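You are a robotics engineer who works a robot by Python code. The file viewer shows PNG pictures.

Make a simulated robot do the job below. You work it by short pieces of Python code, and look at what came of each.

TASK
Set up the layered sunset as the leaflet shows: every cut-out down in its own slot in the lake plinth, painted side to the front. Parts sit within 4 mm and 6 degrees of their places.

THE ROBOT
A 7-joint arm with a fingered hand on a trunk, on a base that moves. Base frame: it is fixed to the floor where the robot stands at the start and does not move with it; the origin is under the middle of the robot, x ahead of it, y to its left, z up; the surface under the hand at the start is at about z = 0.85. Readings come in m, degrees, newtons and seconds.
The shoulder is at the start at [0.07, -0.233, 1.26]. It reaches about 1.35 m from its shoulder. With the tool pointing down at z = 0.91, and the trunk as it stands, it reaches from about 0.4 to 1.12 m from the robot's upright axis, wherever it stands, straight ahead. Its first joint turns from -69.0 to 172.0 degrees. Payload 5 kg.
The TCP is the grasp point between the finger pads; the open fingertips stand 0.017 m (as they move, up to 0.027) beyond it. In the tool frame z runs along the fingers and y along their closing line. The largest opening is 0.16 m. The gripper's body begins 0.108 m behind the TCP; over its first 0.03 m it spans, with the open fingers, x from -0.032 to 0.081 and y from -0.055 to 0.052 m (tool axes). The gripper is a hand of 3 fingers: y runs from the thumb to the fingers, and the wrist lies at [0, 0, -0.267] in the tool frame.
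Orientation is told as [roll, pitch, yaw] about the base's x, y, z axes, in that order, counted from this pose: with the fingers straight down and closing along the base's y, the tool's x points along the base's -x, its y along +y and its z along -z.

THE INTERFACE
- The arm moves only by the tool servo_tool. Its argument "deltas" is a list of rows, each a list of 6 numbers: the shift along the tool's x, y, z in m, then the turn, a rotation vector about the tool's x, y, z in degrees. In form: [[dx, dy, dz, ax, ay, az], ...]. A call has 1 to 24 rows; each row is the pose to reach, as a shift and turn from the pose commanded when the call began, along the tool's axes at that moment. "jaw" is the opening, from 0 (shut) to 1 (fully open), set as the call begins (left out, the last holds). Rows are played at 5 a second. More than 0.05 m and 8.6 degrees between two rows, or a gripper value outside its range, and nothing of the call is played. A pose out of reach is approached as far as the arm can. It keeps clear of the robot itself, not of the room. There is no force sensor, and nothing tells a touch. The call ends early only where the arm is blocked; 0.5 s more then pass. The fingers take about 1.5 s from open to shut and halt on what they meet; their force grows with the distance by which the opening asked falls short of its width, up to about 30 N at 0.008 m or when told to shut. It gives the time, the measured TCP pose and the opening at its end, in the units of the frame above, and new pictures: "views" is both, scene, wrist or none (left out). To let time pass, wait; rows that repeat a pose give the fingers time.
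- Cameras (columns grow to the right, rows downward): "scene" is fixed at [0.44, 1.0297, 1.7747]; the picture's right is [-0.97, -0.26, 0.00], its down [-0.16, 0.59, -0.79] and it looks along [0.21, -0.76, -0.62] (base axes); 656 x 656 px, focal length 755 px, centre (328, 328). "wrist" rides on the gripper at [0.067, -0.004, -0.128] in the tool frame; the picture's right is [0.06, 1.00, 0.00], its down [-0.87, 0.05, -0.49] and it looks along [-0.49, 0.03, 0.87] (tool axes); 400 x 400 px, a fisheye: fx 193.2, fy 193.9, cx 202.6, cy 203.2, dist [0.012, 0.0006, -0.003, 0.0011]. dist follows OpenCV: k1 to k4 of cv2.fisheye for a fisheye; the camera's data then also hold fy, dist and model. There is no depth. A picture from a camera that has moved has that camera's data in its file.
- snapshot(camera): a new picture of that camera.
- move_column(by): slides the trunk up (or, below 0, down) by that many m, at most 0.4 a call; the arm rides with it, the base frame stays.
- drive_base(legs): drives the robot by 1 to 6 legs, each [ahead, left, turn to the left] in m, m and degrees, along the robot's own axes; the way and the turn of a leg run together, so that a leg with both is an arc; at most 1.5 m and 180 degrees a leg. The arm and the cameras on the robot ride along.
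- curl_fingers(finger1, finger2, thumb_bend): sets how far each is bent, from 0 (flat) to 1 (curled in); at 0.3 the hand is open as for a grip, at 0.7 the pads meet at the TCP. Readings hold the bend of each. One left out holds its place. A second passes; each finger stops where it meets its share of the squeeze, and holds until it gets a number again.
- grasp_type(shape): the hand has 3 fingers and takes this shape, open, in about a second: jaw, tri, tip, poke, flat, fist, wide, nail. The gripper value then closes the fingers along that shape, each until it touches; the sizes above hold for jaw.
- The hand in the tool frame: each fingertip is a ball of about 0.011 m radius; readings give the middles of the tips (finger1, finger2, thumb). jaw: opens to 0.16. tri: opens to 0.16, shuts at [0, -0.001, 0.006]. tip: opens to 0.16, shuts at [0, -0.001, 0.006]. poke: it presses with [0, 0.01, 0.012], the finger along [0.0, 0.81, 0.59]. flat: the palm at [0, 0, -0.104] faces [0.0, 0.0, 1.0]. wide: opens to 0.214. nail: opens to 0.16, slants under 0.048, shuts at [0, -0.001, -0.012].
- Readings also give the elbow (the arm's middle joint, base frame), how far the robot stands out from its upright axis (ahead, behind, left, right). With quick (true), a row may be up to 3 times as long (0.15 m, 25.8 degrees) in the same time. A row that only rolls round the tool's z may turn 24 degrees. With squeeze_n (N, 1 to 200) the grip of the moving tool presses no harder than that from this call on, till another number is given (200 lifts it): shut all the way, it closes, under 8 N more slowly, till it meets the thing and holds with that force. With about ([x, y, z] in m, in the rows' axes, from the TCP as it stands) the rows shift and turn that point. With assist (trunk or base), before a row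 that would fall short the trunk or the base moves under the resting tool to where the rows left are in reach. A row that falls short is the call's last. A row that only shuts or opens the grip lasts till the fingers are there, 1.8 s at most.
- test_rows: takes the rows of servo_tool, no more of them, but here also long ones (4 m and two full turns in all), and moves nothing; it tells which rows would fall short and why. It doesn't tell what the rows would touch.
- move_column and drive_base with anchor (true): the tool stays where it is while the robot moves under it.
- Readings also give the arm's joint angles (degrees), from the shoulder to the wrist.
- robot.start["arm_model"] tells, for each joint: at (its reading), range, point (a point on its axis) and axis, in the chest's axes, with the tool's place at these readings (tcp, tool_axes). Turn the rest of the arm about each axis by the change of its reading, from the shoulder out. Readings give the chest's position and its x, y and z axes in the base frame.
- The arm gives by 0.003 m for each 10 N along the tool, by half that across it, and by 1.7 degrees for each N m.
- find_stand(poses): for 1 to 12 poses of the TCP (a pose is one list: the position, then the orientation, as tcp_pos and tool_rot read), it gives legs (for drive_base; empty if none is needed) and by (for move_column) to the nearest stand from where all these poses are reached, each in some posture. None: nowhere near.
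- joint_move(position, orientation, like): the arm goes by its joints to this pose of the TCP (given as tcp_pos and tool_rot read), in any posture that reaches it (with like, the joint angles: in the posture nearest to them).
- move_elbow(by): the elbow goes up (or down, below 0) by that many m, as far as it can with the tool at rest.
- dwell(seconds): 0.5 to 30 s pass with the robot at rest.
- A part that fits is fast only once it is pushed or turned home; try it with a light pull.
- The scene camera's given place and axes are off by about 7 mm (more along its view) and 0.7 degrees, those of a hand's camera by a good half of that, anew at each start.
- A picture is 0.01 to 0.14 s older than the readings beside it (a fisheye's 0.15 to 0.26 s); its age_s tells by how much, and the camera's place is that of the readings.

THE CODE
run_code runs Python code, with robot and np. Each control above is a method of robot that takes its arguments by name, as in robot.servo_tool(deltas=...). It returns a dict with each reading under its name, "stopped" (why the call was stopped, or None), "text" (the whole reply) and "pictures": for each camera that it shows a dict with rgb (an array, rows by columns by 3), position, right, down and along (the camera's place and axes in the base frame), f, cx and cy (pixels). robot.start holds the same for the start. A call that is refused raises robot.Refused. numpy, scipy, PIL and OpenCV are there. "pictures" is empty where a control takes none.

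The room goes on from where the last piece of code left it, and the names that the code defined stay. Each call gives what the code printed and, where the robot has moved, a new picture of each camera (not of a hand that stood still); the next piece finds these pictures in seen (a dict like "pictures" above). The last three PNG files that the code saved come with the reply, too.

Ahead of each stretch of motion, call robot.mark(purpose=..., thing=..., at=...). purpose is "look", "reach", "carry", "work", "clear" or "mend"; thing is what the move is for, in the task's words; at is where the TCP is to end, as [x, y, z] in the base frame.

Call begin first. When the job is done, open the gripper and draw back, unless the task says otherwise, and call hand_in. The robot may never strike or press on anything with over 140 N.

Request:
begin()

```text
The code runs in /workdir/runs/start0.
clock: 0.0
tcp_pos: [0.6011, -0.4498, 1.13]
tool_rot: [-0.1, 0.2, 0.0]
gripper_width: 0.16
shape: jaw
bend: [0.3, 0.3, 0.3]
fingertips: [[0.0147, 0.0899, 0.0074], [-0.0153, 0.09, 0.0073], [-0.001, -0.0922, 0.0038]]
joint angles: [-17.5, 133.5, 18.7, 120.8, -62.7, 31.9, 53.0]
elbow: [0.2232, -0.6327, 1.6277]
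trunk travel left (down, up): [-0.65, 0.29]
robot x, y, heading: [0.0029, 0.0003, -0.1]
stands out: [0.666, 0.28, 0.28, 0.742]
chest position: [0.0035, -0.0058, 1.2593]
chest axes: [[1.0, 0.0, -0.0029], [0.0, 1.0, 0.0049], [0.0029, -0.0049, 1.0]]
at 0 s; pictures: scene, wrist
```

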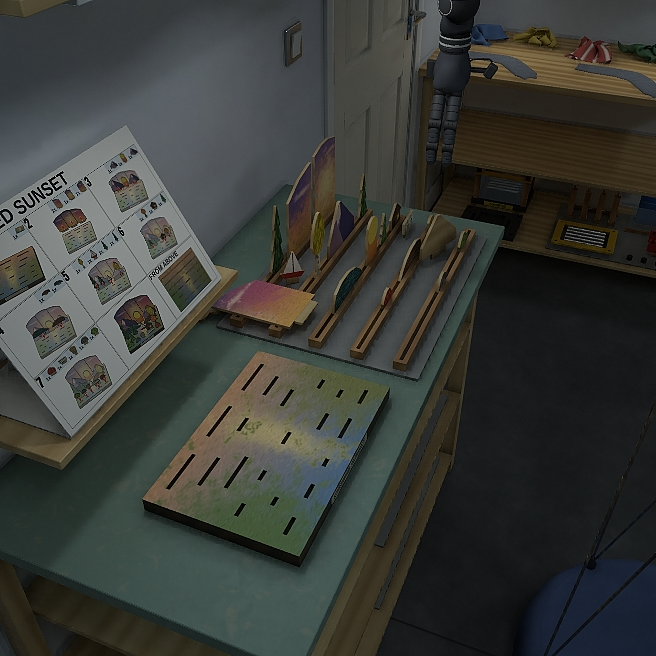

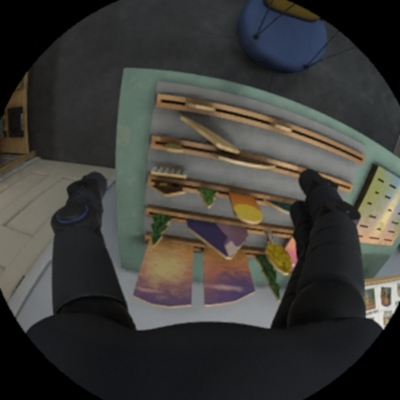

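```python
import cv2, os, json
from PIL import Image
print(os.getcwd())
st=robot.start
print({k:v for k,v in st.items() if k not in('pictures',)})
P=st['pictures']
for k in P: print(k,{a:b for a,b in P[k].items() if a!='rgb'})
def save(img,name,box=None,s=4,gamma=1.0):
    a=np.array(img)
    if box is not None: a=a[box[1]:box[3],box[0]:box[2]]
    if gamma!=1: a=(255*(a/255.)**gamma).astype(np.uint8)
    a=cv2.resize(a,None,fx=s,fy=s,interpolation=cv2.INTER_CUBIC)
    Image.fromarray(a).save(name)
S0=P['scene']
save(S0['rgb'],'a.png',(0,115,240,455),4,0.7)
save(S0['rgb'],'b.png',(205,125,495,385),4,0.7)
save(S0['rgb'],'c.png',(130,340,410,580),4,0.7)
```

```text
/workdir/runs/start0
{'stopped': None, 'text': 'clock: 0.0\ntcp_pos: [0.6011, -0.4498, 1.13]\ntool_rot: [-0.1, 0.2, 0.0]\ngripper_width: 0.16\nshape: jaw\nbend: [0.3, 0.3, 0.3]\nfingertips: [[0.0147, 0.0899, 0.0074], [-0.0153, 0.09, 0.0073], [-0.001, -0.0922, 0.0038]]\njoint angles: [-17.5, 133.5, 18.7, 120.8, -62.7, 31.9, 53.0]\nelbow: [0.2232, -0.6327, 1.6277]\ntrunk travel left (down, up): [-0.65, 0.29]\nrobot x, y, heading: [0.0029, 0.0003, -0.1]\nstands out: [0.666, 0.28, 0.28, 0.742]\nchest position: [0.0035, -0.0058, 1.2593]\nchest axes: [[1.0, 0.0, -0.0029], [0.0, 1.0, 0.0049], [0.0029, -0.0049, 1.0]]', 'clock': 0.0, 'tcp_pos': [0.6011, -0.4498, 1.13], 'tool_rot': [-0.1, 0.2, 0.0], 'gripper_width': 0.16, 'shape': 'jaw', 'bend': [0.3, 0.3, 0.3], 'fingertips': [[0.0147, 0.0899, 0.0074], [-0.0153, 0.09, 0.0073], [-0.001, -0.0922, 0.0038]], 'joint angles': [-17.5, 133.5, 18.7, 120.8, -62.7, 31.9, 53.0], 'elbow': [0.2232, -0.6327, 1.6277], 'trunk travel left (down, up)': [-0.65, 0.29], 'robot x, y, heading': [0.0029, 0.0003, -0.1], 'stands out': [0.666, 0.28, 0.28, 0.742], 'chest position': [0.0035, -0.0058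, 1.2593], 'chest axes': [[1.0, 0.0, -0.0029], [0.0, 1.0, 0.0049], [0.0029, -0.0049, 1.0]], 'arm_model': {'at': [-17.5, 133.51, 18.7, 120.83, -62.7, 31.87, 52.96], 'range': [[-66.0, 170.0], [-23.0, 147.0], [-147.0, 147.0], [2.0, 144.0], [-84.0, 84.0], [-115.0, 115.0], [-172.0, 172.0]], 'point': [[0.0663, -0.1391, 0.0014], [0.0663, -0.227, 0.0019], [0.1009, -0.3486, 0.1132], [0.2182, -0.6242, 0.3706], [0.5536, -0.406, 0.2249], [0.5937, -0.4368, 0.1454], [0.594, -0.4373, 0.0904]], 'axis': [[0.0, -1.0, 0.0049], [-0.9546, 0.0015, 0.2979], [0.205, -0.7221, 0.6607], [-0.1015, 0.6558, 0.7481], [0.675, -0.507, 0.536], [0.6028, 0.7978, -0.0044], [0.0049, -0.0093, -0.9999]], 'slides': [False, False, False, False, False, False, False], 'tcp': [0.595, -0.4392, -0.1214], 'tool_axes': [[-1.0, 0.0006, -0.0049], [0.0006, 1.0, -0.0093], [0.0049, -0.0093, -0.9999]]}}
scene {'position': array([0.44  , 1.0297, 1.7747]), 'right': array([-0.9654, -0.2607,  0.    ]), 'down': array([-0.1604,  0.5938, -0.7884]), 'along': array([ 0.2056, -0.7612, -0.6151]), 'f': 755.4, 'cx': 328.0, 'cy': 328.0, 'age_s': 0.026}
wrist {'position': array([ 0.5346, -0.4547,  1.2587]), 'right': array([-0.0623,  0.9981,  0.0011]), 'down': array([0.8691, 0.0537, 0.4917]), 'along': array([ 0.4907,  0.0316, -0.8708]), 'f': 193.2, 'cx': 202.6, 'cy': 203.2, 'fy': 193.9, 'dist': array([ 0.012 ,  0.0006, -0.003 ,  0.0011]), 'model': 'fisheye', 'age_s': 0.208}
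at 0 s; pictures: a.png, b.png, c.png
```

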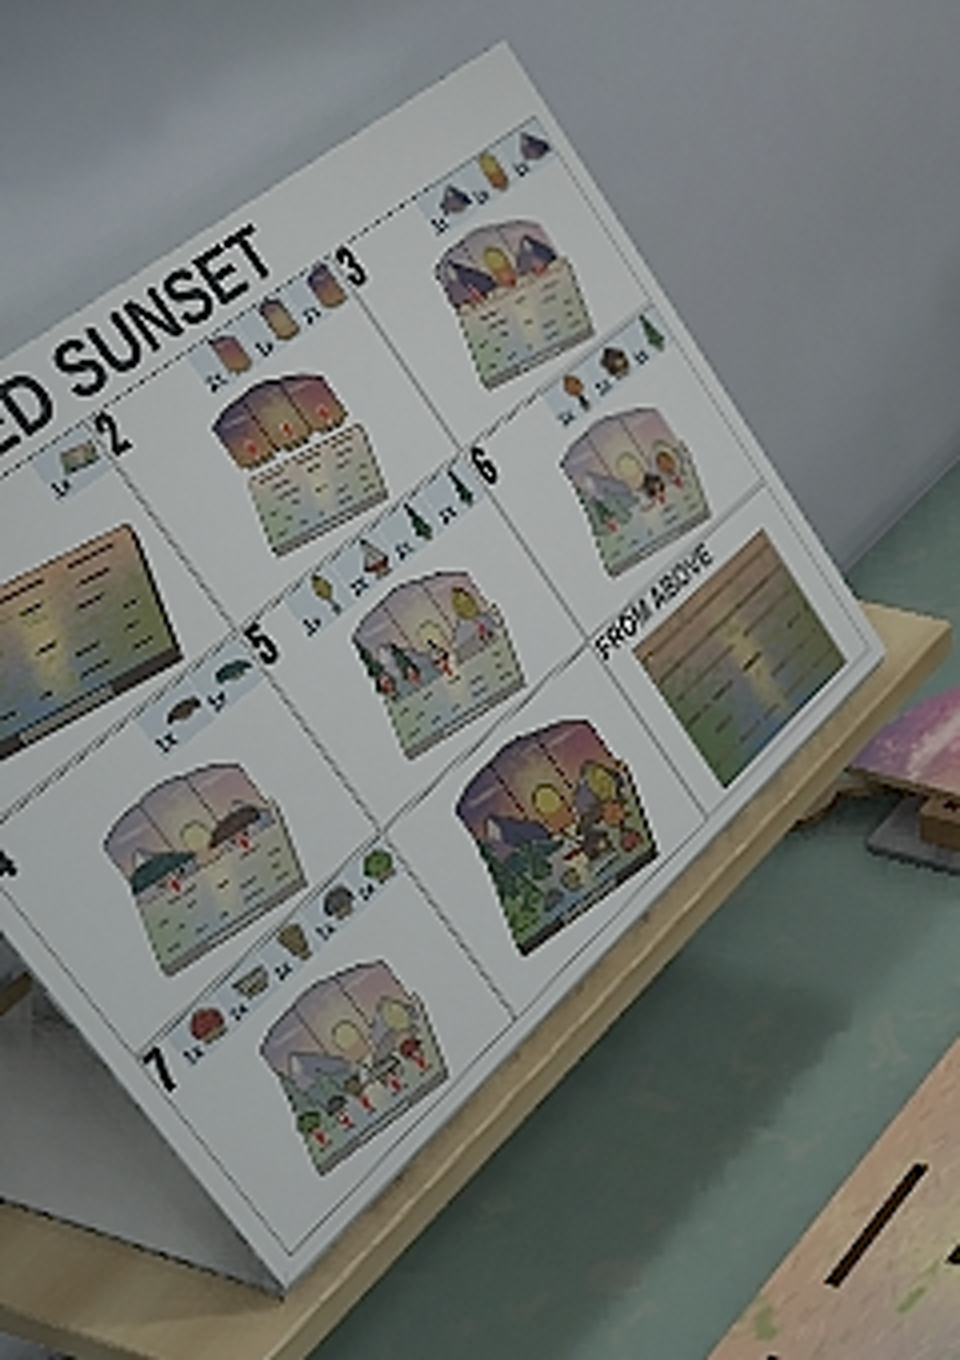

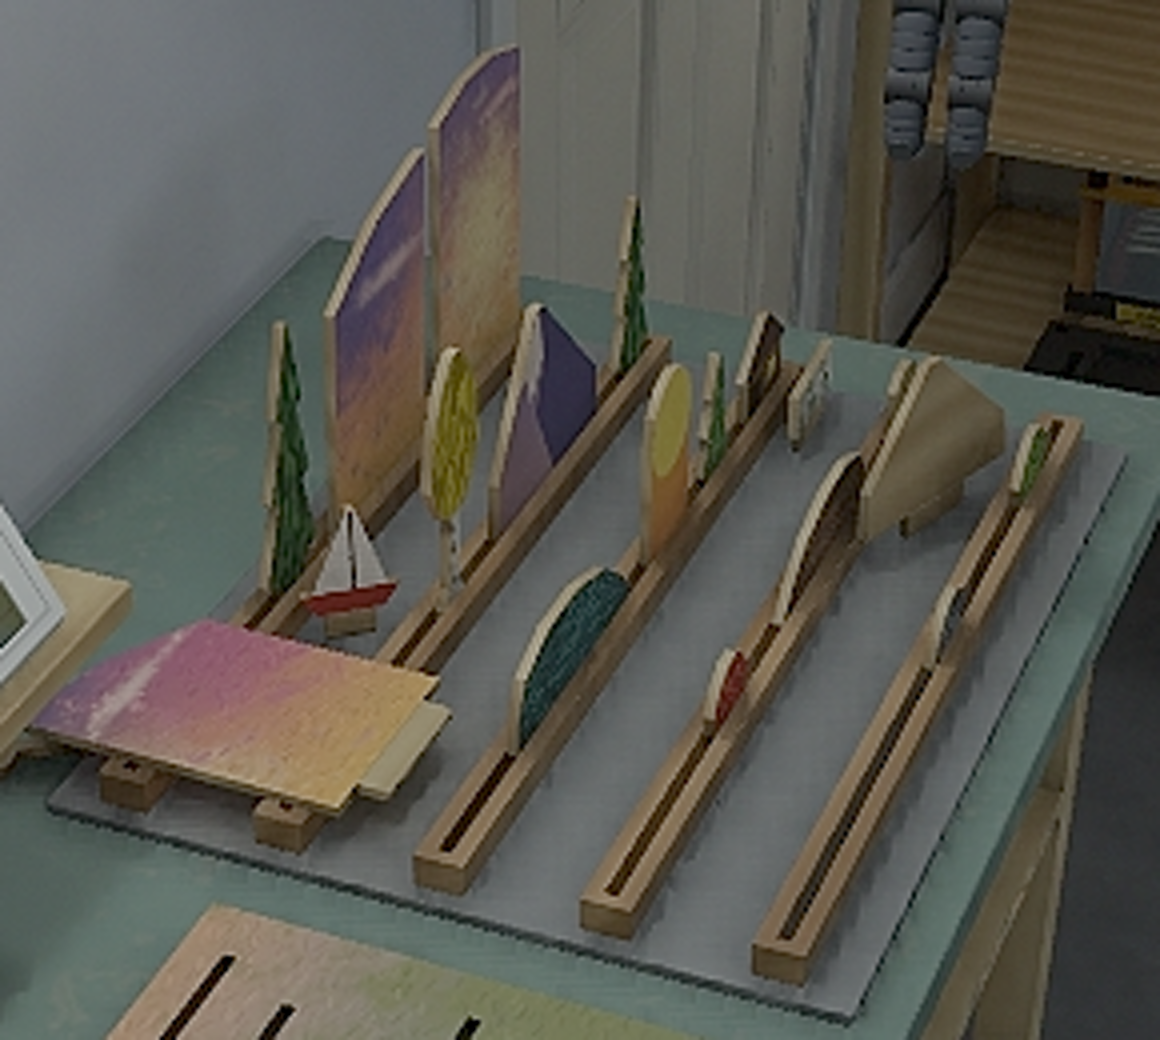

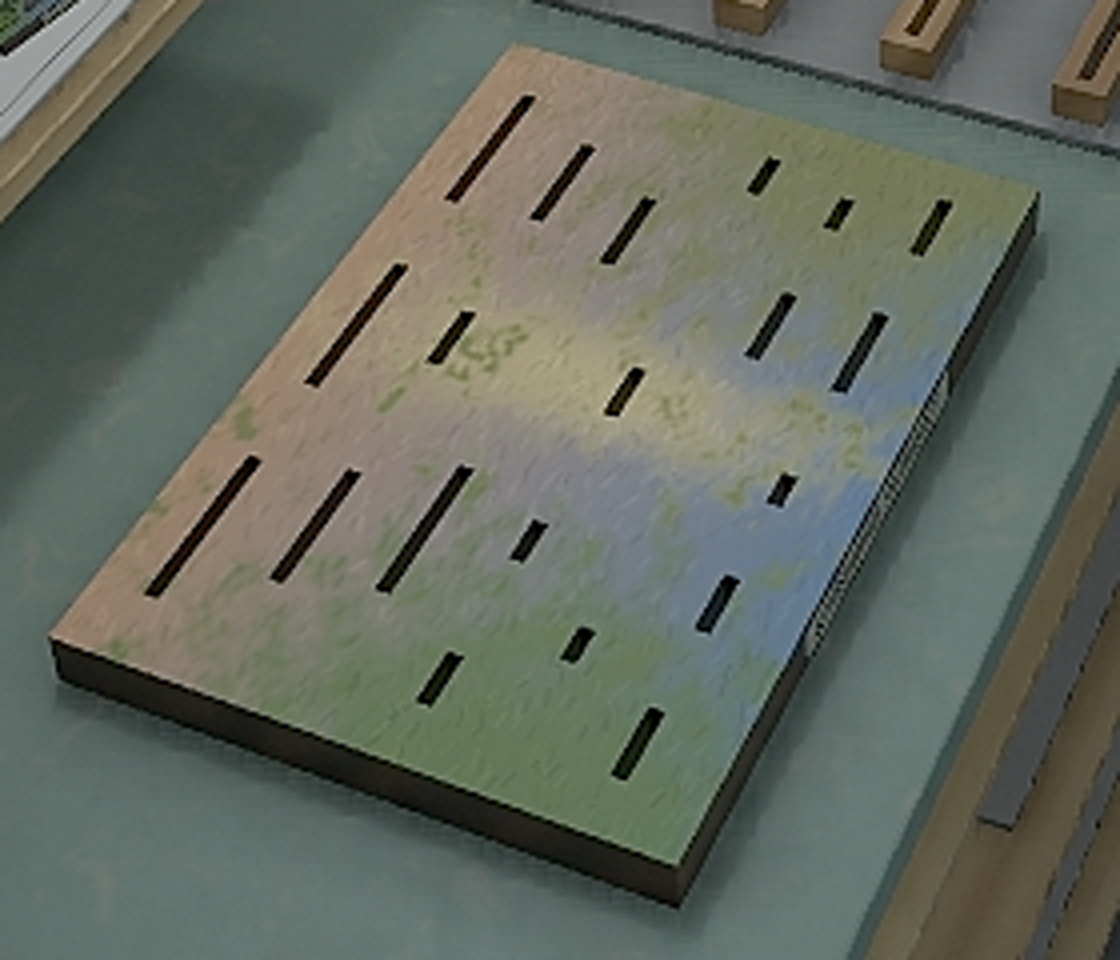

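```python
from scipy.spatial.transform import Rotation as Rot
def camR(c): return np.stack([c['right'],c['down'],c['along']],1)
def proj(c,X):
    X=np.asarray(X,float); p=(X-c['position'])@camR(c)
    if c.get('model')=='fisheye':
        r=np.hypot(p[...,0],p[...,1]); th=np.arctan2(r,p[...,2]); k=c['dist']
        td=th*(1+k[0]*th**2+k[1]*th**4+k[2]*th**6+k[3]*th**8); s=td/np.maximum(r,1e-12)
        return np.stack([c['cx']+c['f']*s*p[...,0],c['cy']+c['fy']*s*p[...,1]],-1)
    return np.stack([c['cx']+c['f']*p[...,0]/p[...,2],c['cy']+c['f']*p[...,1]/p[...,2]],-1)
def ray(c,uv):
    uv=np.asarray(uv,float)
    if c.get('model')=='fisheye':
        x=(uv[...,0]-c['cx'])/c['f']; y=(uv[...,1]-c['cy'])/c['fy']; td=np.hypot(x,y); th=td.copy(); k=c['dist']
        for i in range(20): th=td/(1+k[0]*th**2+k[1]*th**4+k[2]*th**6+k[3]*th**8)
        s=np.sin(th)/np.maximum(td,1e-12); d=np.stack([x*s,y*s,np.cos(th)],-1)
    else:
        d=np.stack([(uv[...,0]-c['cx'])/c['f'],(uv[...,1]-c['cy'])/c['f'],np.ones(uv.shape[:-1])],-1)
    d=d@camR(c).T
    return d/np.linalg.norm(d,axis=-1,keepdims=True)
def onz(c,uv,z):
    d=ray(c,uv); t=(z-c['position'][2])/d[...,2]
    return c['position']+d*t[...,None]
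def planeview(c,o,ex,ey,w,h,res,gamma=0.7,interp=cv2.INTER_CUBIC):
    u,v=np.meshgrid(np.arange(int(w/res))*res,np.arange(int(h/res))*res)
    X=np.array(o)+u[...,None]*np.array(ex)+v[...,None]*np.array(ey)
    uv=proj(c,X).astype(np.float32)
    a=cv2.remap(np.ascontiguousarray(c['rgb']),uv[...,0],uv[...,1],interp)
    return (255*(a/255.)**gamma).astype(np.uint8)
def topview(c,x0,x1,y0,y1,z,res=0.001,gamma=0.7,grid=0.05):
    a=planeview(c,(x1,y1,z),(0,-1,0),(-1,0,0),y1-y0,x1-x0,res,gamma).copy()
    if grid:
        for x in np.arange(np.ceil(x0/grid)*grid,x1,grid):
            r=int(round((x1-x)/res)); cv2.line(a,(0,r),(12,r),(255,255,0),1); cv2.putText(a,'%.2f'%x,(14,r+4),0,0.4,(255,255,0),1)
        for y in np.arange(np.ceil(y0/grid)*grid,y1,grid):
            r=int(round((y1-y)/res)); cv2.line(a,(r,0),(r,12),(255,255,0),1); cv2.putText(a,'%.2f'%y,(r-16,26),0,0.4,(255,255,0),1)
    return a
W0=P['wrist']
Image.fromarray(topview(S0,0.35,1.15,-0.7,0.6,0.875)).save('a.png')
Image.fromarray(topview(W0,0.35,1.15,-0.7,0.6,0.875)).save('b.png')
save(W0['rgb'],'c.png',(110,60,400,330),4,0.8)
```

```text
at 0 s; pictures: a.png, b.png, c.png
```

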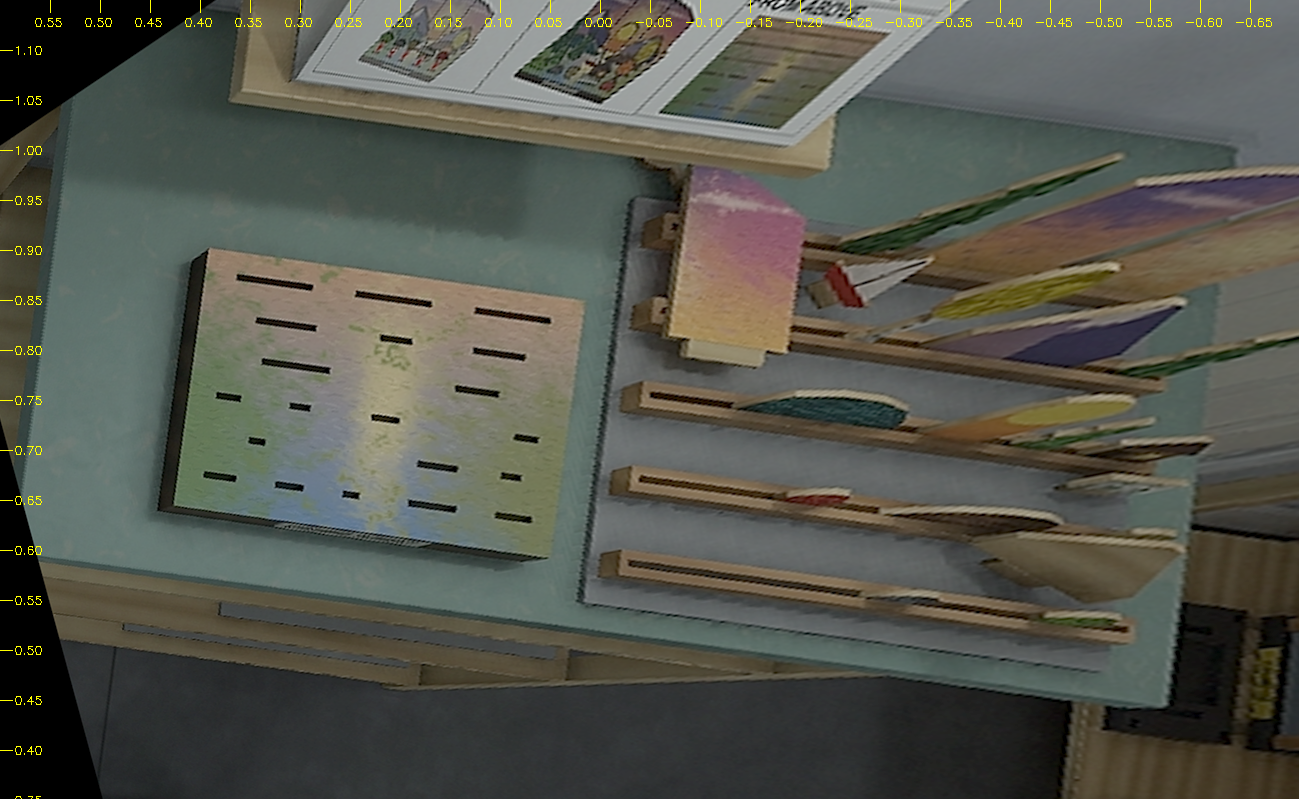

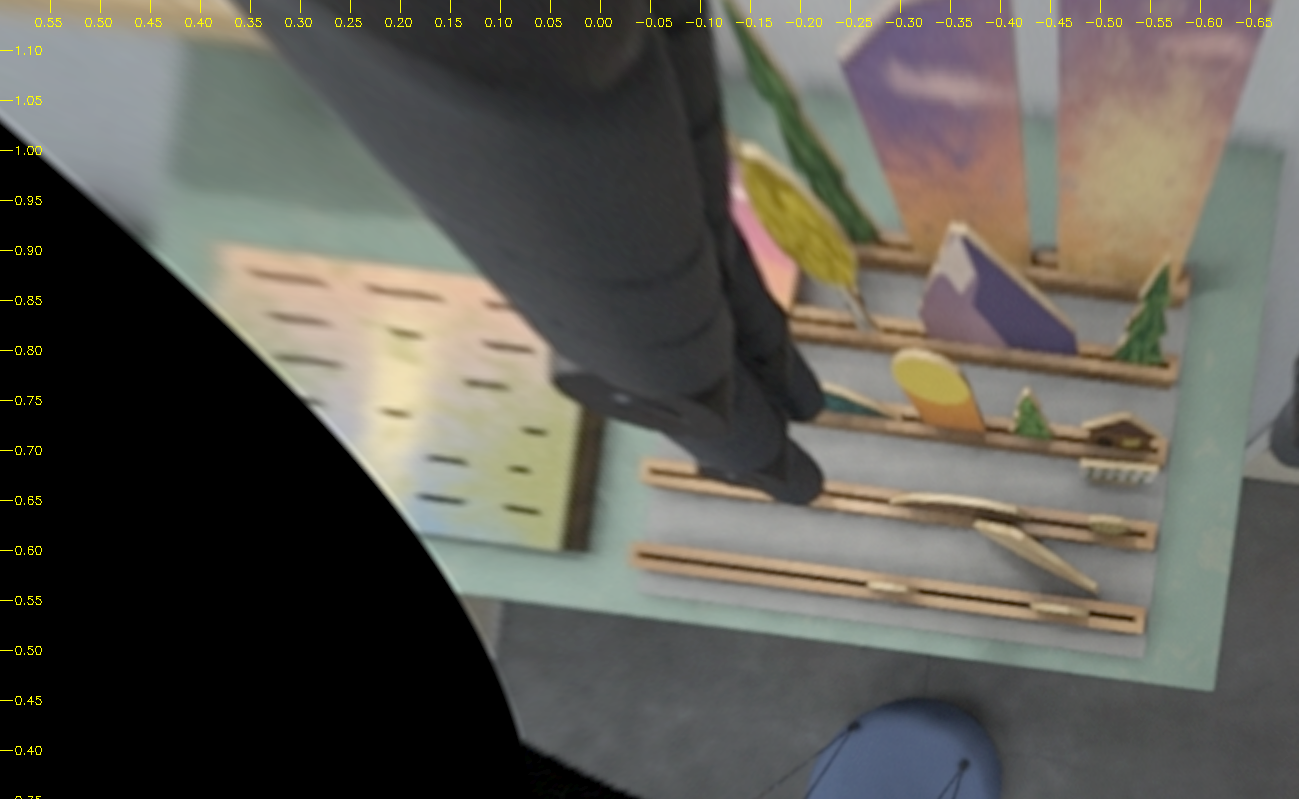

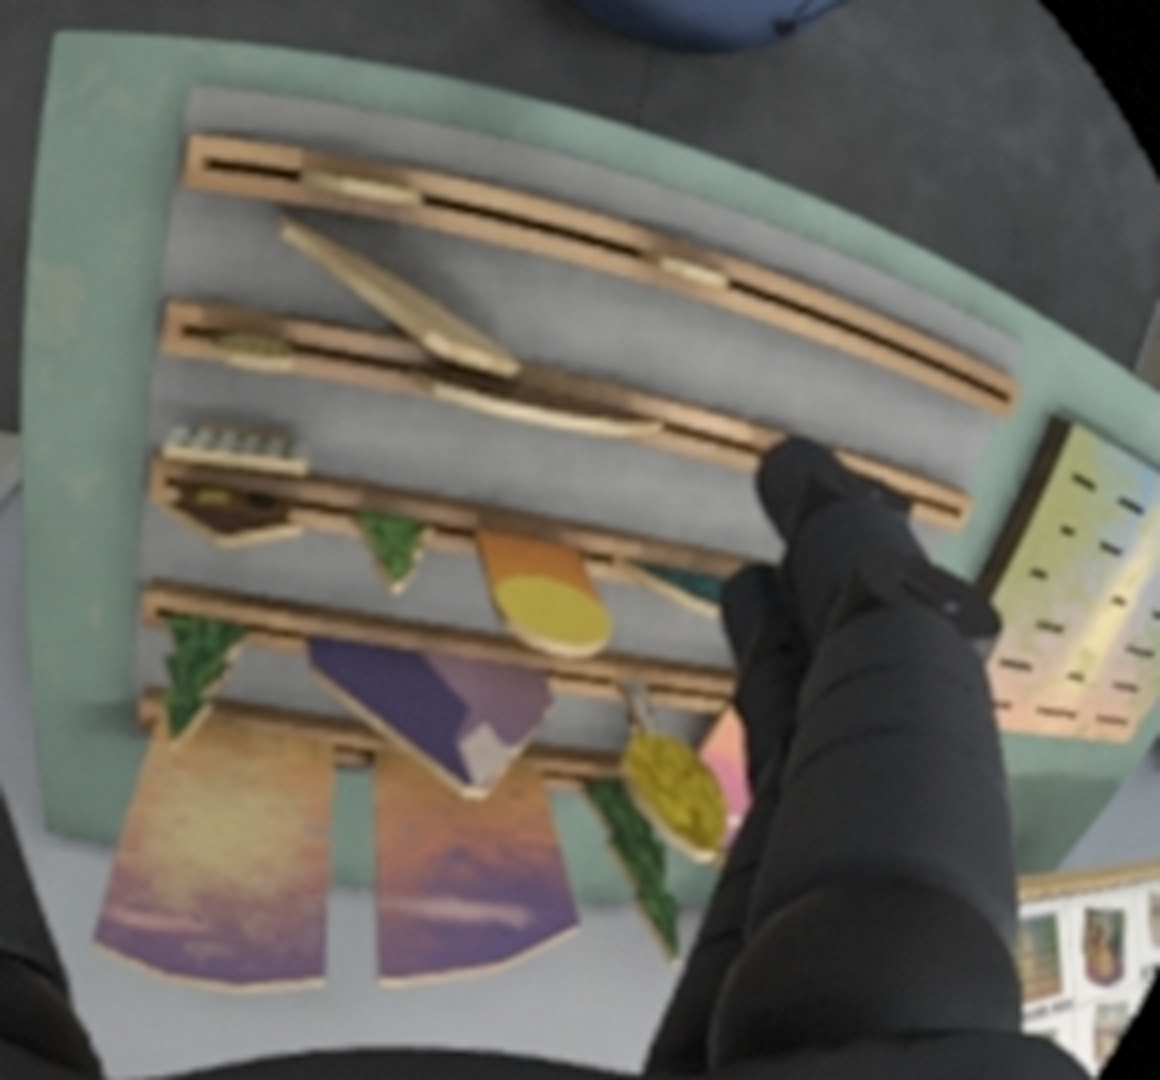

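```python
acc=[robot.snapshot(camera='scene')['pictures']['scene']['rgb'].astype(float) for i in range(6)]
print(np.std(acc,0).mean())
SA=dict(S0); SA['rgb']=np.mean(acc,0).astype(np.uint8)
src=np.float32([[504/4,115+40/4],[885/4,115+660/4],[285/4,115+1290/4],[0,115+985/4]])
# leaflet homography from the cell grid
src=np.float32([[538/4,115+118/4],[858/4,115+652/4],[290/4,115+1253/4],[102/4,115+428/4]])
dst=np.float32([[1300,60],[1300,960],[100,960],[500,60]])
H=cv2.getPerspectiveTransform(src,dst)
a=cv2.warpPerspective(SA['rgb'],H,(1360,1000),flags=cv2.INTER_LANCZOS4)
Image.fromarray((255*np.clip(a/140.,0,1)**0.8).astype(np.uint8)).save('a.png')
save(np.clip(SA['rgb']*1.5,0,255).astype(np.uint8),'b.png',(195,235,335,345),9,0.7)
save(np.clip(SA['rgb']*1.5,0,255).astype(np.uint8),'c.png',(365,185,490,300),9,0.7)
```

```text
0.6603100337222056
at 0 s; pictures: a.png, b.png, c.png
```

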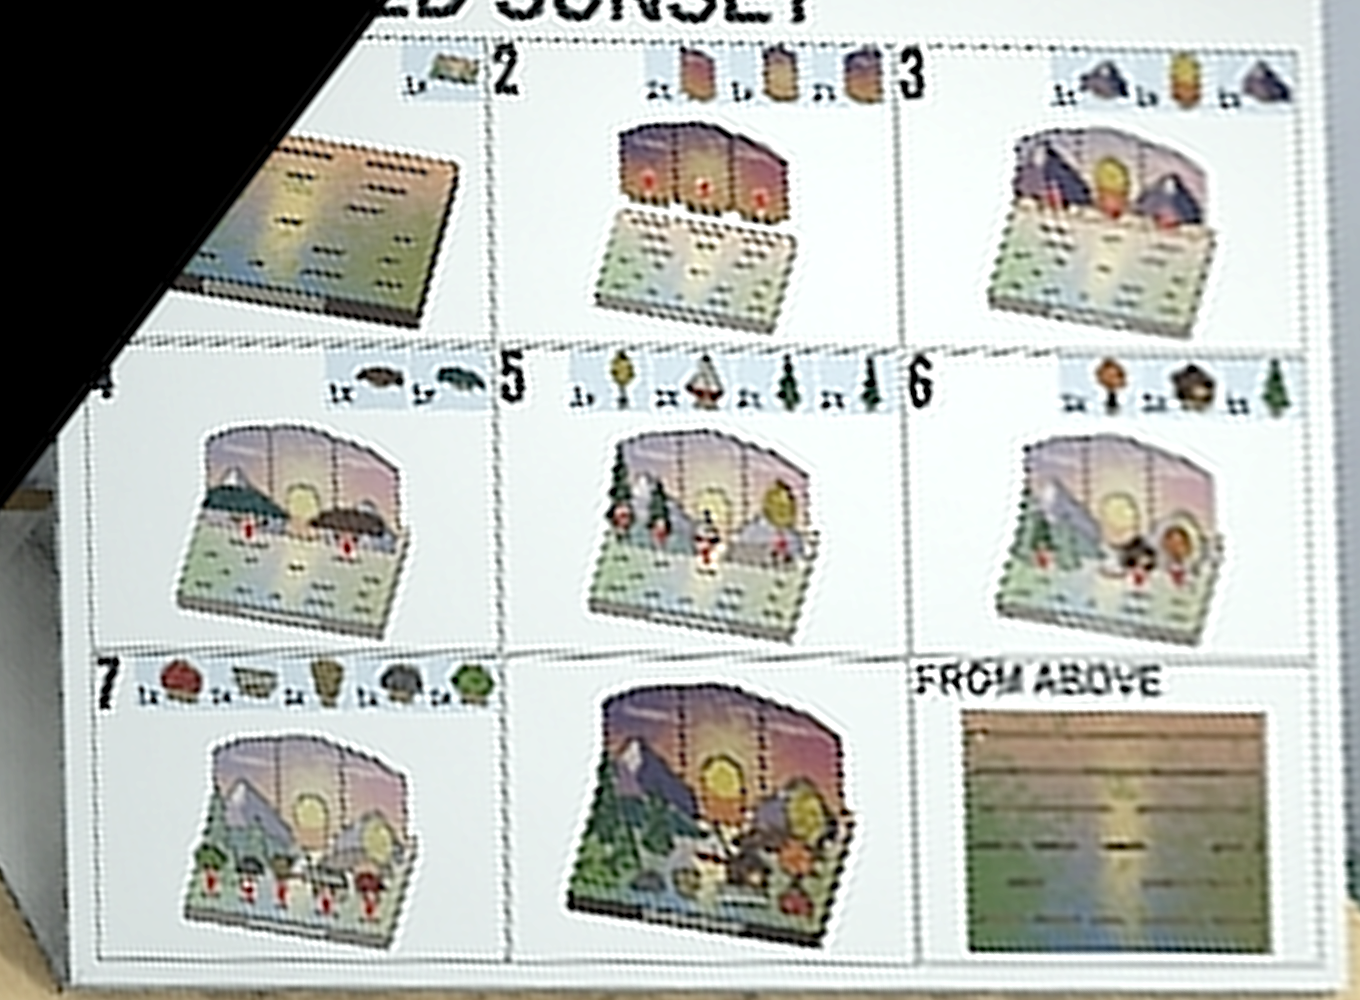

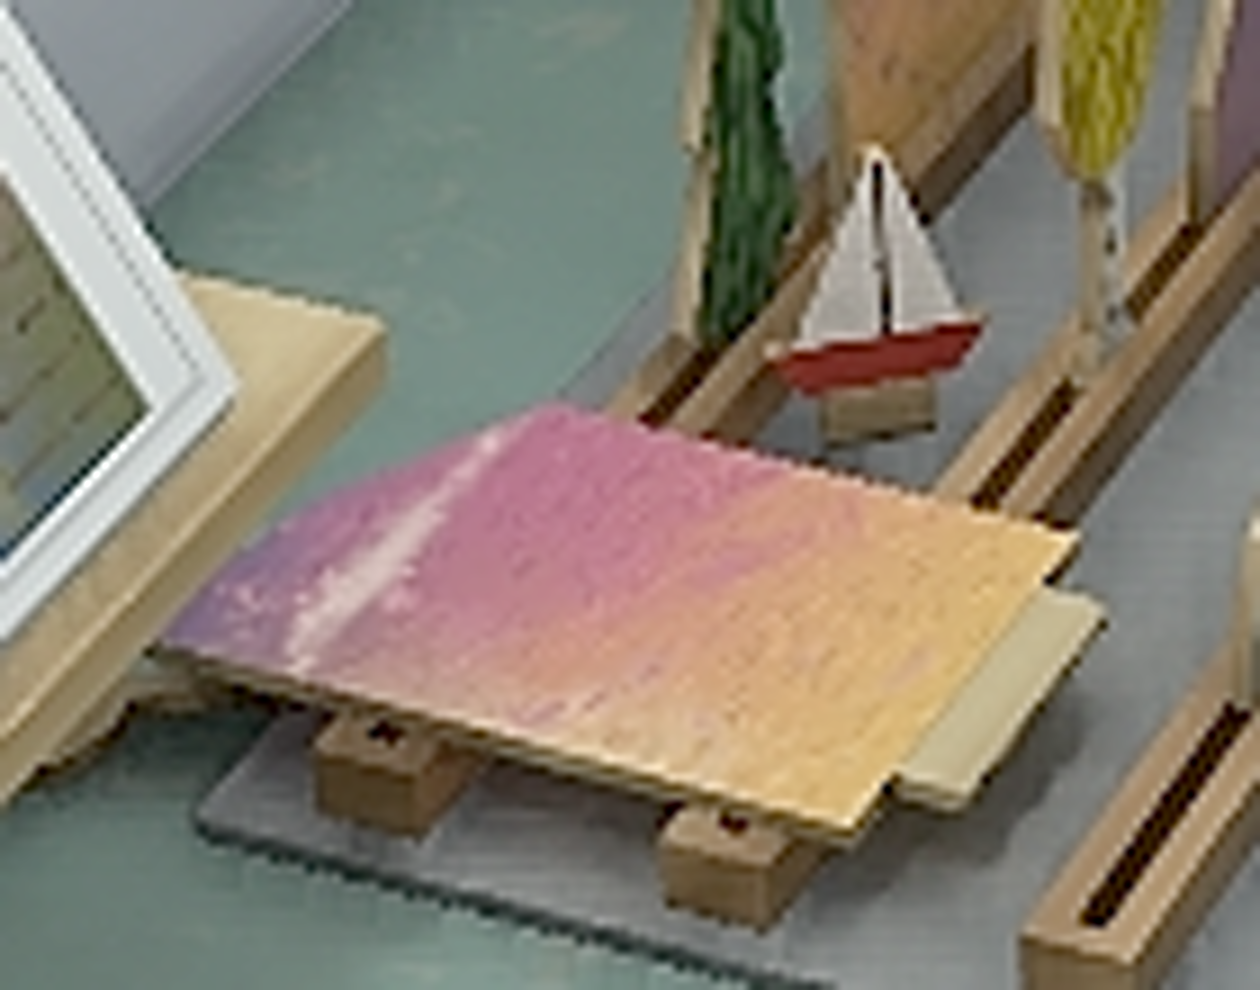

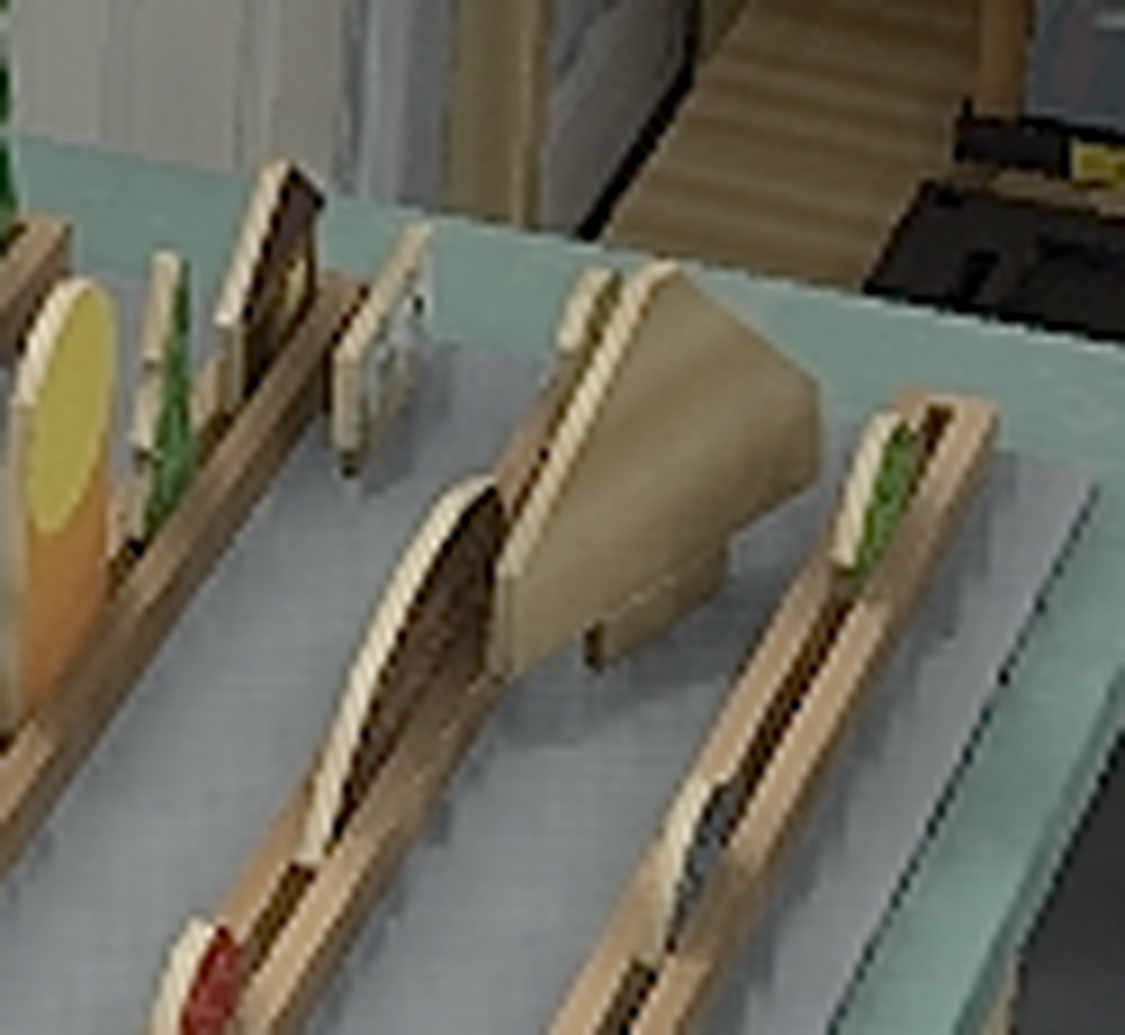

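```python
from scipy import ndimage as ndi
from scipy.optimize import least_squares
def tri(obs):
    A=np.zeros((3,3));b=np.zeros(3)
    for c,uv in obs:
        d=ray(c,uv);M=np.eye(3)-np.outer(d,d);A+=M;b+=M@c['position']
    X=np.linalg.solve(A,b)
    return X,[np.round(proj(c,X)-uv,1) for c,uv in obs]
def zp(x,y,box,s): return np.array([box[0]+(x+.5)/s-.5,box[1]+(y+.5)/s-.5])
bS=(205,125);bW=(110,60)
pairs={'skyL_tl':((328,315),(578,927)),'skyL_tr':((422,150),(380,985)),'skyM_tl':((433,125),(323,982)),'skyM_tr':((517,48),(96,942)),
'pineT':((279,324),(677,958)),'pineM':((633,198),(175,747)),'mtnA':((535,305),(474,797)),'pineS':((715,355),(397,592)),'cabin':((767,314),(222,546)),'mtnB':((933,358),(436,348)),
'rail4R':((1060,422),(207,163)),'rail4L':((788,936),(1010,396)),'rail3L':((613,891),(963,511)),'matFR':((1128,455),(192,88)),'plinthFR':None}
for k,v in pairs.items():
    if v: 
        X,r=tri([(SA,zp(*v[0],bS,4)),(W0,zp(*v[1],bW,4))]);print(k,X.round(4),r)
res=0.00025
a=planeview(SA,(0.93,0.45,0.875),(0,-1,0),(-1,0,0),0.46,0.36,res,1.0,cv2.INTER_LINEAR)
g=a.astype(float).sum(2)
bg=cv2.medianBlur(cv2.dilate(a,np.ones((41,41))),41).astype(float).sum(2)
lab,n=ndi.label(g<0.42*bg)
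SL=[]
for i in range(1,n+1):
    yy,xx=np.nonzero(lab==i)
    if 1200<len(xx)<12000:
        (cx,cy),(w,h),ang=cv2.minAreaRect(np.stack([xx,yy],1).astype(np.float32))
        C=np.cov(np.stack([xx,yy]));ev,V=np.linalg.eigh(C)
        L,Wd=np.sqrt(12*ev[1])*res,np.sqrt(12*ev[0])*res
        if Wd<0.01 and L<0.09:
            SL.append((0.93-yy.mean()*res,0.45-xx.mean()*res,L,Wd,np.degrees(np.arctan(V[1,1]/V[0,1]))))
for s in SL: print(np.round(s,4))
```

```text
skyL_tl [ 0.8949 -0.3136  1.0066] [array([-0.9, -1.4]), array([ 0.3, -1.5])]
skyL_tr [ 0.8762 -0.4276  1.0524] [array([-1.1, -2.3]), array([ 0.8, -2.5])]
skyM_tl [ 0.8775 -0.456   1.0527] [array([-0.8, -1.7]), array([ 0.6, -1.9])]
skyM_tr [ 0.8589 -0.5673  1.053 ] [array([-0.7, -1.8]), array([ 0.8, -2. ])]
pineT [ 0.9012 -0.2558  1.0301] [array([-0.7, -1.1]), array([ 0.2, -1. ])]
pineM [ 0.7819 -0.5316  0.9858] [array([-1.6, -2.1]), array([ 0.8, -2.9])]
mtnA [ 0.8026 -0.3862  0.989 ] [array([-1.6, -1.9]), array([ 0.6, -2.6])]
pineS [ 0.7121 -0.4305  0.947 ] [array([-2.2, -1.7]), array([ 0.6, -3.2])]
cabin [ 0.6995 -0.5144  0.9311] [array([-2.7, -2. ]), array([ 0.7, -3.9])]
mtnB [ 0.5928 -0.4255  0.9635] [array([-2.9, -1. ]), array([ 0.4, -4.2])]
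rail4R [ 0.5256 -0.535   0.8695] [array([-2.4, -0.2]), array([-0.1, -2.7])]
rail4L [ 0.5903 -0.0346  0.8722] [array([-2. , -0.6]), array([ 0.2, -1.4])]
rail3L [ 0.6752 -0.0454  0.8726] [array([-1.6, -0.7]), array([ 0.2, -1.2])]
matFR [ 0.4847 -0.5497  0.8443] [array([-2.5,  0.1]), array([-0.2, -2.6])]
[8.6800e-01 3.2580e-01 7.7100e-02 6.3000e-03 7.9783e+00]
[8.5140e-01 2.0680e-01 7.6900e-02 6.2000e-03 8.0043e+00]
[8.3460e-01 8.7600e-02 7.6300e-02 6.1000e-03 8.0439e+00]
[8.2610e-01 3.1440e-01 6.0400e-02 6.3000e-03 7.8807e+00]
[8.1060e-01 2.0430e-01 3.2200e-02 6.2000e-03 8.0051e+00]
[7.963e-01 1.010e-01 5.240e-02 6.200e-03 7.973e+00]
[ 7.46800e-01 -4.60000e-03  8.20000e-02  4.40000e-03 -8.34686e+01]
[7.844e-01 3.047e-01 6.860e-02 6.300e-03 7.963e+00]
[7.5910e-01 1.2350e-01 4.4300e-02 6.3000e-03 8.0149e+00]
[7.5350e-01 3.7190e-01 2.4800e-02 6.5000e-03 8.1692e+00]
[7.4340e-01 3.0030e-01 2.0700e-02 6.3000e-03 7.7425e+00]
[7.3150e-01 2.1510e-01 2.8000e-02 6.2000e-03 7.9671e+00]
[7.1180e-01 7.4200e-02 2.4000e-02 6.3000e-03 7.6286e+00]
[7.0910e-01 3.4340e-01 1.6600e-02 6.4000e-03 8.7147e+00]
[6.8380e-01 1.6290e-01 4.0500e-02 6.3000e-03 8.0329e+00]
[6.7380e-01 3.8050e-01 3.2500e-02 6.4000e-03 7.9661e+00]
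[6.7350e-01 8.9500e-02 2.0100e-02 6.3000e-03 8.0613e+00]
[6.6420e-01 3.1110e-01 2.8200e-02 6.4000e-03 8.0092e+00]
[6.555e-01 2.494e-01 1.670e-02 6.500e-03 7.152e+00]
[6.441e-01 1.681e-01 4.840e-02 6.400e-03 7.920e+00]
[6.3270e-01 8.6800e-02 3.6600e-02 6.3000e-03 8.1717e+00]
[0.6189 0.2619 0.0391 0.0046 3.0204]
[6.1680e-01 2.8580e-01 4.6500e-02 2.3000e-03 8.6167e+00]
[6.1220e-01 2.0990e-01 6.4400e-02 5.2000e-03 6.2915e+00]
at 0 s; pictures: none, as the robot has not moved
```

```python
from scipy.spatial.transform import Slerp
R0=np.diag([-1.,1,-1])
def Rrpy(r): return Rot.from_euler('xyz',r,degrees=True).as_matrix()@R0
def rpy(R): return Rot.from_matrix(R@R0).as_euler('xyz',degrees=True)
class G: pass
g_=G(); g_.p=np.array([0.6,-0.45,1.13]); g_.R=Rrpy([0,0,0]); g_.last=st; g_.log=[]
VIEWS=[]
def meas(r=None):
    r=r or g_.last
    return np.array(r['tcp_pos']),Rrpy(r['tool_rot'])
def rows_of(poses):
    return [list(np.r_[g_.R.T@(p-g_.p),Rot.from_matrix(g_.R.T@R).as_rotvec(degrees=True)].astype(float)) for p,R in poses]
def plan(wps,v=0.04,w=7.5,blend=0.04,nmin=2,vend=None):
    """wps: list of (p,R); rounded corners, eased timing"""
    W=[(g_.p,g_.R)]+[(np.array(p,float),R) for p,R in wps]
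    ps=[];qs=[]
    for (p0,Ra),(p1,Rb) in zip(W[:-1],W[1:]):
        ang=np.degrees(Rot.from_matrix(Ra.T@Rb).magnitude())
        n=max(2,int(max(np.linalg.norm(p1-p0),ang/w*v)/0.0005))
        t=np.arange(n)/n
        ps.append(p0+t[:,None]*(p1-p0)); qs.append(Slerp([0,1],Rot.from_matrix([Ra,Rb]))(t).as_quat())
    ps=np.vstack(ps+[W[-1][0][None]]); qs=np.vstack(qs+[Rot.from_matrix(W[-1][1]).as_quat()[None]])
    for i in range(1,len(qs)):
        if qs[i]@qs[i-1]<0: qs[i]*=-1
    k=int(blend/0.0005); N=len(ps)
    if k and len(wps)>1:
        X=np.hstack([ps,qs]); cs=np.vstack([np.zeros(7),np.cumsum(X,0)]); i=np.arange(N); h=np.minimum(k,np.minimum(i,N-1-i))
        X=(cs[i+h+1]-cs[i-h])/(2*h+1)[:,None]; ps,qs=X[:,:3],X[:,3:]
    Rs=Rot.from_quat(qs)
    d=np.maximum(np.linalg.norm(np.diff(ps,axis=0),axis=1)/v,np.degrees((Rs[:-1].inv()*Rs[1:]).magnitude())/w)
    s=np.r_[0,np.cumsum(d)]; S=s[-1]
    n=max(nmin,int(np.ceil(S+1.6)))
    sp=np.minimum(1,np.minimum((np.arange(n)+0.9)/2.2,(n-np.arange(n)-0.3)/2.2)); 
    while S*sp.max()/sp.sum()>1.08:
        n+=1; sp=np.minimum(1,np.minimum((np.arange(n)+0.9)/2.2,(n-np.arange(n)-0.3)/2.2))
    tt=np.cumsum(sp)/sp.sum()*S
    out=[]
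    for t in tt:
        f=np.interp(t,s,np.arange(N)); i=min(int(f),N-2); a=f-i
        out.append((ps[i]*(1-a)+ps[i+1]*a,Rot.from_quat(qs[i]*(1-a)+qs[i+1]*a).as_matrix()))
    out[-1]=W[-1]
    return out
def play(poses,views=None,quiet=False,**kw):
    nchunk=int(np.ceil(len(poses)/24)); m=int(np.ceil(len(poses)/nchunk))
    for i in range(0,len(poses),m):
        ch=poses[i:i+m]
        r=robot.servo_tool(deltas=rows_of(ch),**kw); g_.last=r; kw.pop('jaw',None)
        g_.p,g_.R=np.array(ch[-1][0]),ch[-1][1]
        if r['stopped']:
            print('STOPPED',r['stopped']); print(r['text']); g_.p,g_.R=meas(r); raise RuntimeError('stopped')
    p,R=meas(r)
    if not quiet: print('t',r['clock'],'tcp',r['tcp_pos'],r['tool_rot'],'err mm',((p-g_.p)*1e3).round(1),Rot.from_matrix(R@g_.R.T).as_rotvec(degrees=True).round(2),'w',r['gripper_width'],'q',r['joint angles'])
    return r
def go(wps,v=0.04,w=7.5,blend=0.04,nmin=2,**kw): return play(plan(wps,v,w,blend,nmin),**kw)
def shot(name,n=3):
    out={}
    for cam in('wrist','scene'):
        rs=[robot.snapshot(camera=cam) for i in range(n+1)][1:]
        c=dict(rs[-1]['pictures'][cam]); c['rgb']=np.mean([r['pictures'][cam]['rgb'] for r in rs],0).round().astype(np.uint8)
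        out[cam]=c
    r=rs[-1]
    if 'tcp_pos' not in r: r=g_.last
    out['p'],out['R']=meas(r); out['tips']=np.array(r['fingertips']); out['name']=name; out['r']={k:v for k,v in r.items() if k!='pictures'}
    VIEWS.append(out); return out
V0=shot('start')
print(V0['r'].keys(), V0['p'])
b=(195,235)
for k,q in dict(bl=(850,828),br=(1078,535),tr=(555,402),tl=(150,645),t1=(890,778),t2=(955,797),t3=(1105,610),t4=(1045,585)).items(): print(k,onz(SA,zp(*q,b,9),0.879).round(4))
for k,q in dict(boat1=(825,447),boat2=(935,430),tree1=(20,790),tree2=(130,712),tree3=(220,705)).items(): print(k,onz(SA,zp(*q,b,9),0.853).round(4))
pl=plan([((0.68,-0.13,1.10),Rrpy([0,0,-5]))])
print(len(pl),robot.test_rows(deltas=rows_of(pl))['text'])
robot.mark(purpose='reach',thing='right sky panel',at=[0.88,-0.15,0.88])
play(pl)
V1=shot('way1')
save(V1['wrist']['rgb'],'a.png',None,3,0.8)
```

```text
dict_keys(['stopped', 'text', 'clock', 'tcp_pos', 'tool_rot', 'gripper_width', 'shape', 'bend', 'fingertips', 'joint angles', 'elbow', 'trunk travel left (down, up)', 'robot x, y, heading', 'stands out', 'chest position', 'chest axes', 'arm_model']) [ 0.6011 -0.4498  1.13  ]
bl [ 0.8133 -0.0635  0.879 ]
br [ 0.7959 -0.1806  0.879 ]
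tr [ 0.9285 -0.2003  0.879 ]
tl [ 0.9835 -0.0862  0.879 ]
t1 [ 0.8103 -0.0826  0.879 ]
t2 [ 0.7947 -0.0798  0.879 ]
t3 [ 0.7821 -0.1543  0.879 ]
t4 [ 0.7977 -0.16    0.879 ]
boat1 [ 0.8743 -0.2348  0.853 ]
boat2 [ 0.8511 -0.2485  0.853 ]
tree1 [ 1.0066 -0.0602  0.853 ]
tree2 [ 0.994  -0.0936  0.853 ]
tree3 [ 0.9754 -0.1014  0.853 ]
10 every row is in reach
fingertips at the last pose, as now bent (base frame): [[0.674, -0.038, 1.094], [0.703, -0.041, 1.094], [0.673, -0.221, 1.096]]
t 3.2 tcp [0.682, -0.1311, 1.0998] [0.1, 0.0, -4.9] err mm [ 2.  -1.1 -0.2] [ 0.1  -0.01  0.1 ] w 0.1601 q [-56.3, 146.9, 69.8, 114.1, -77.9, 24.8, 83.5]
at 3 s; pictures: scene, wrist, a.png
```

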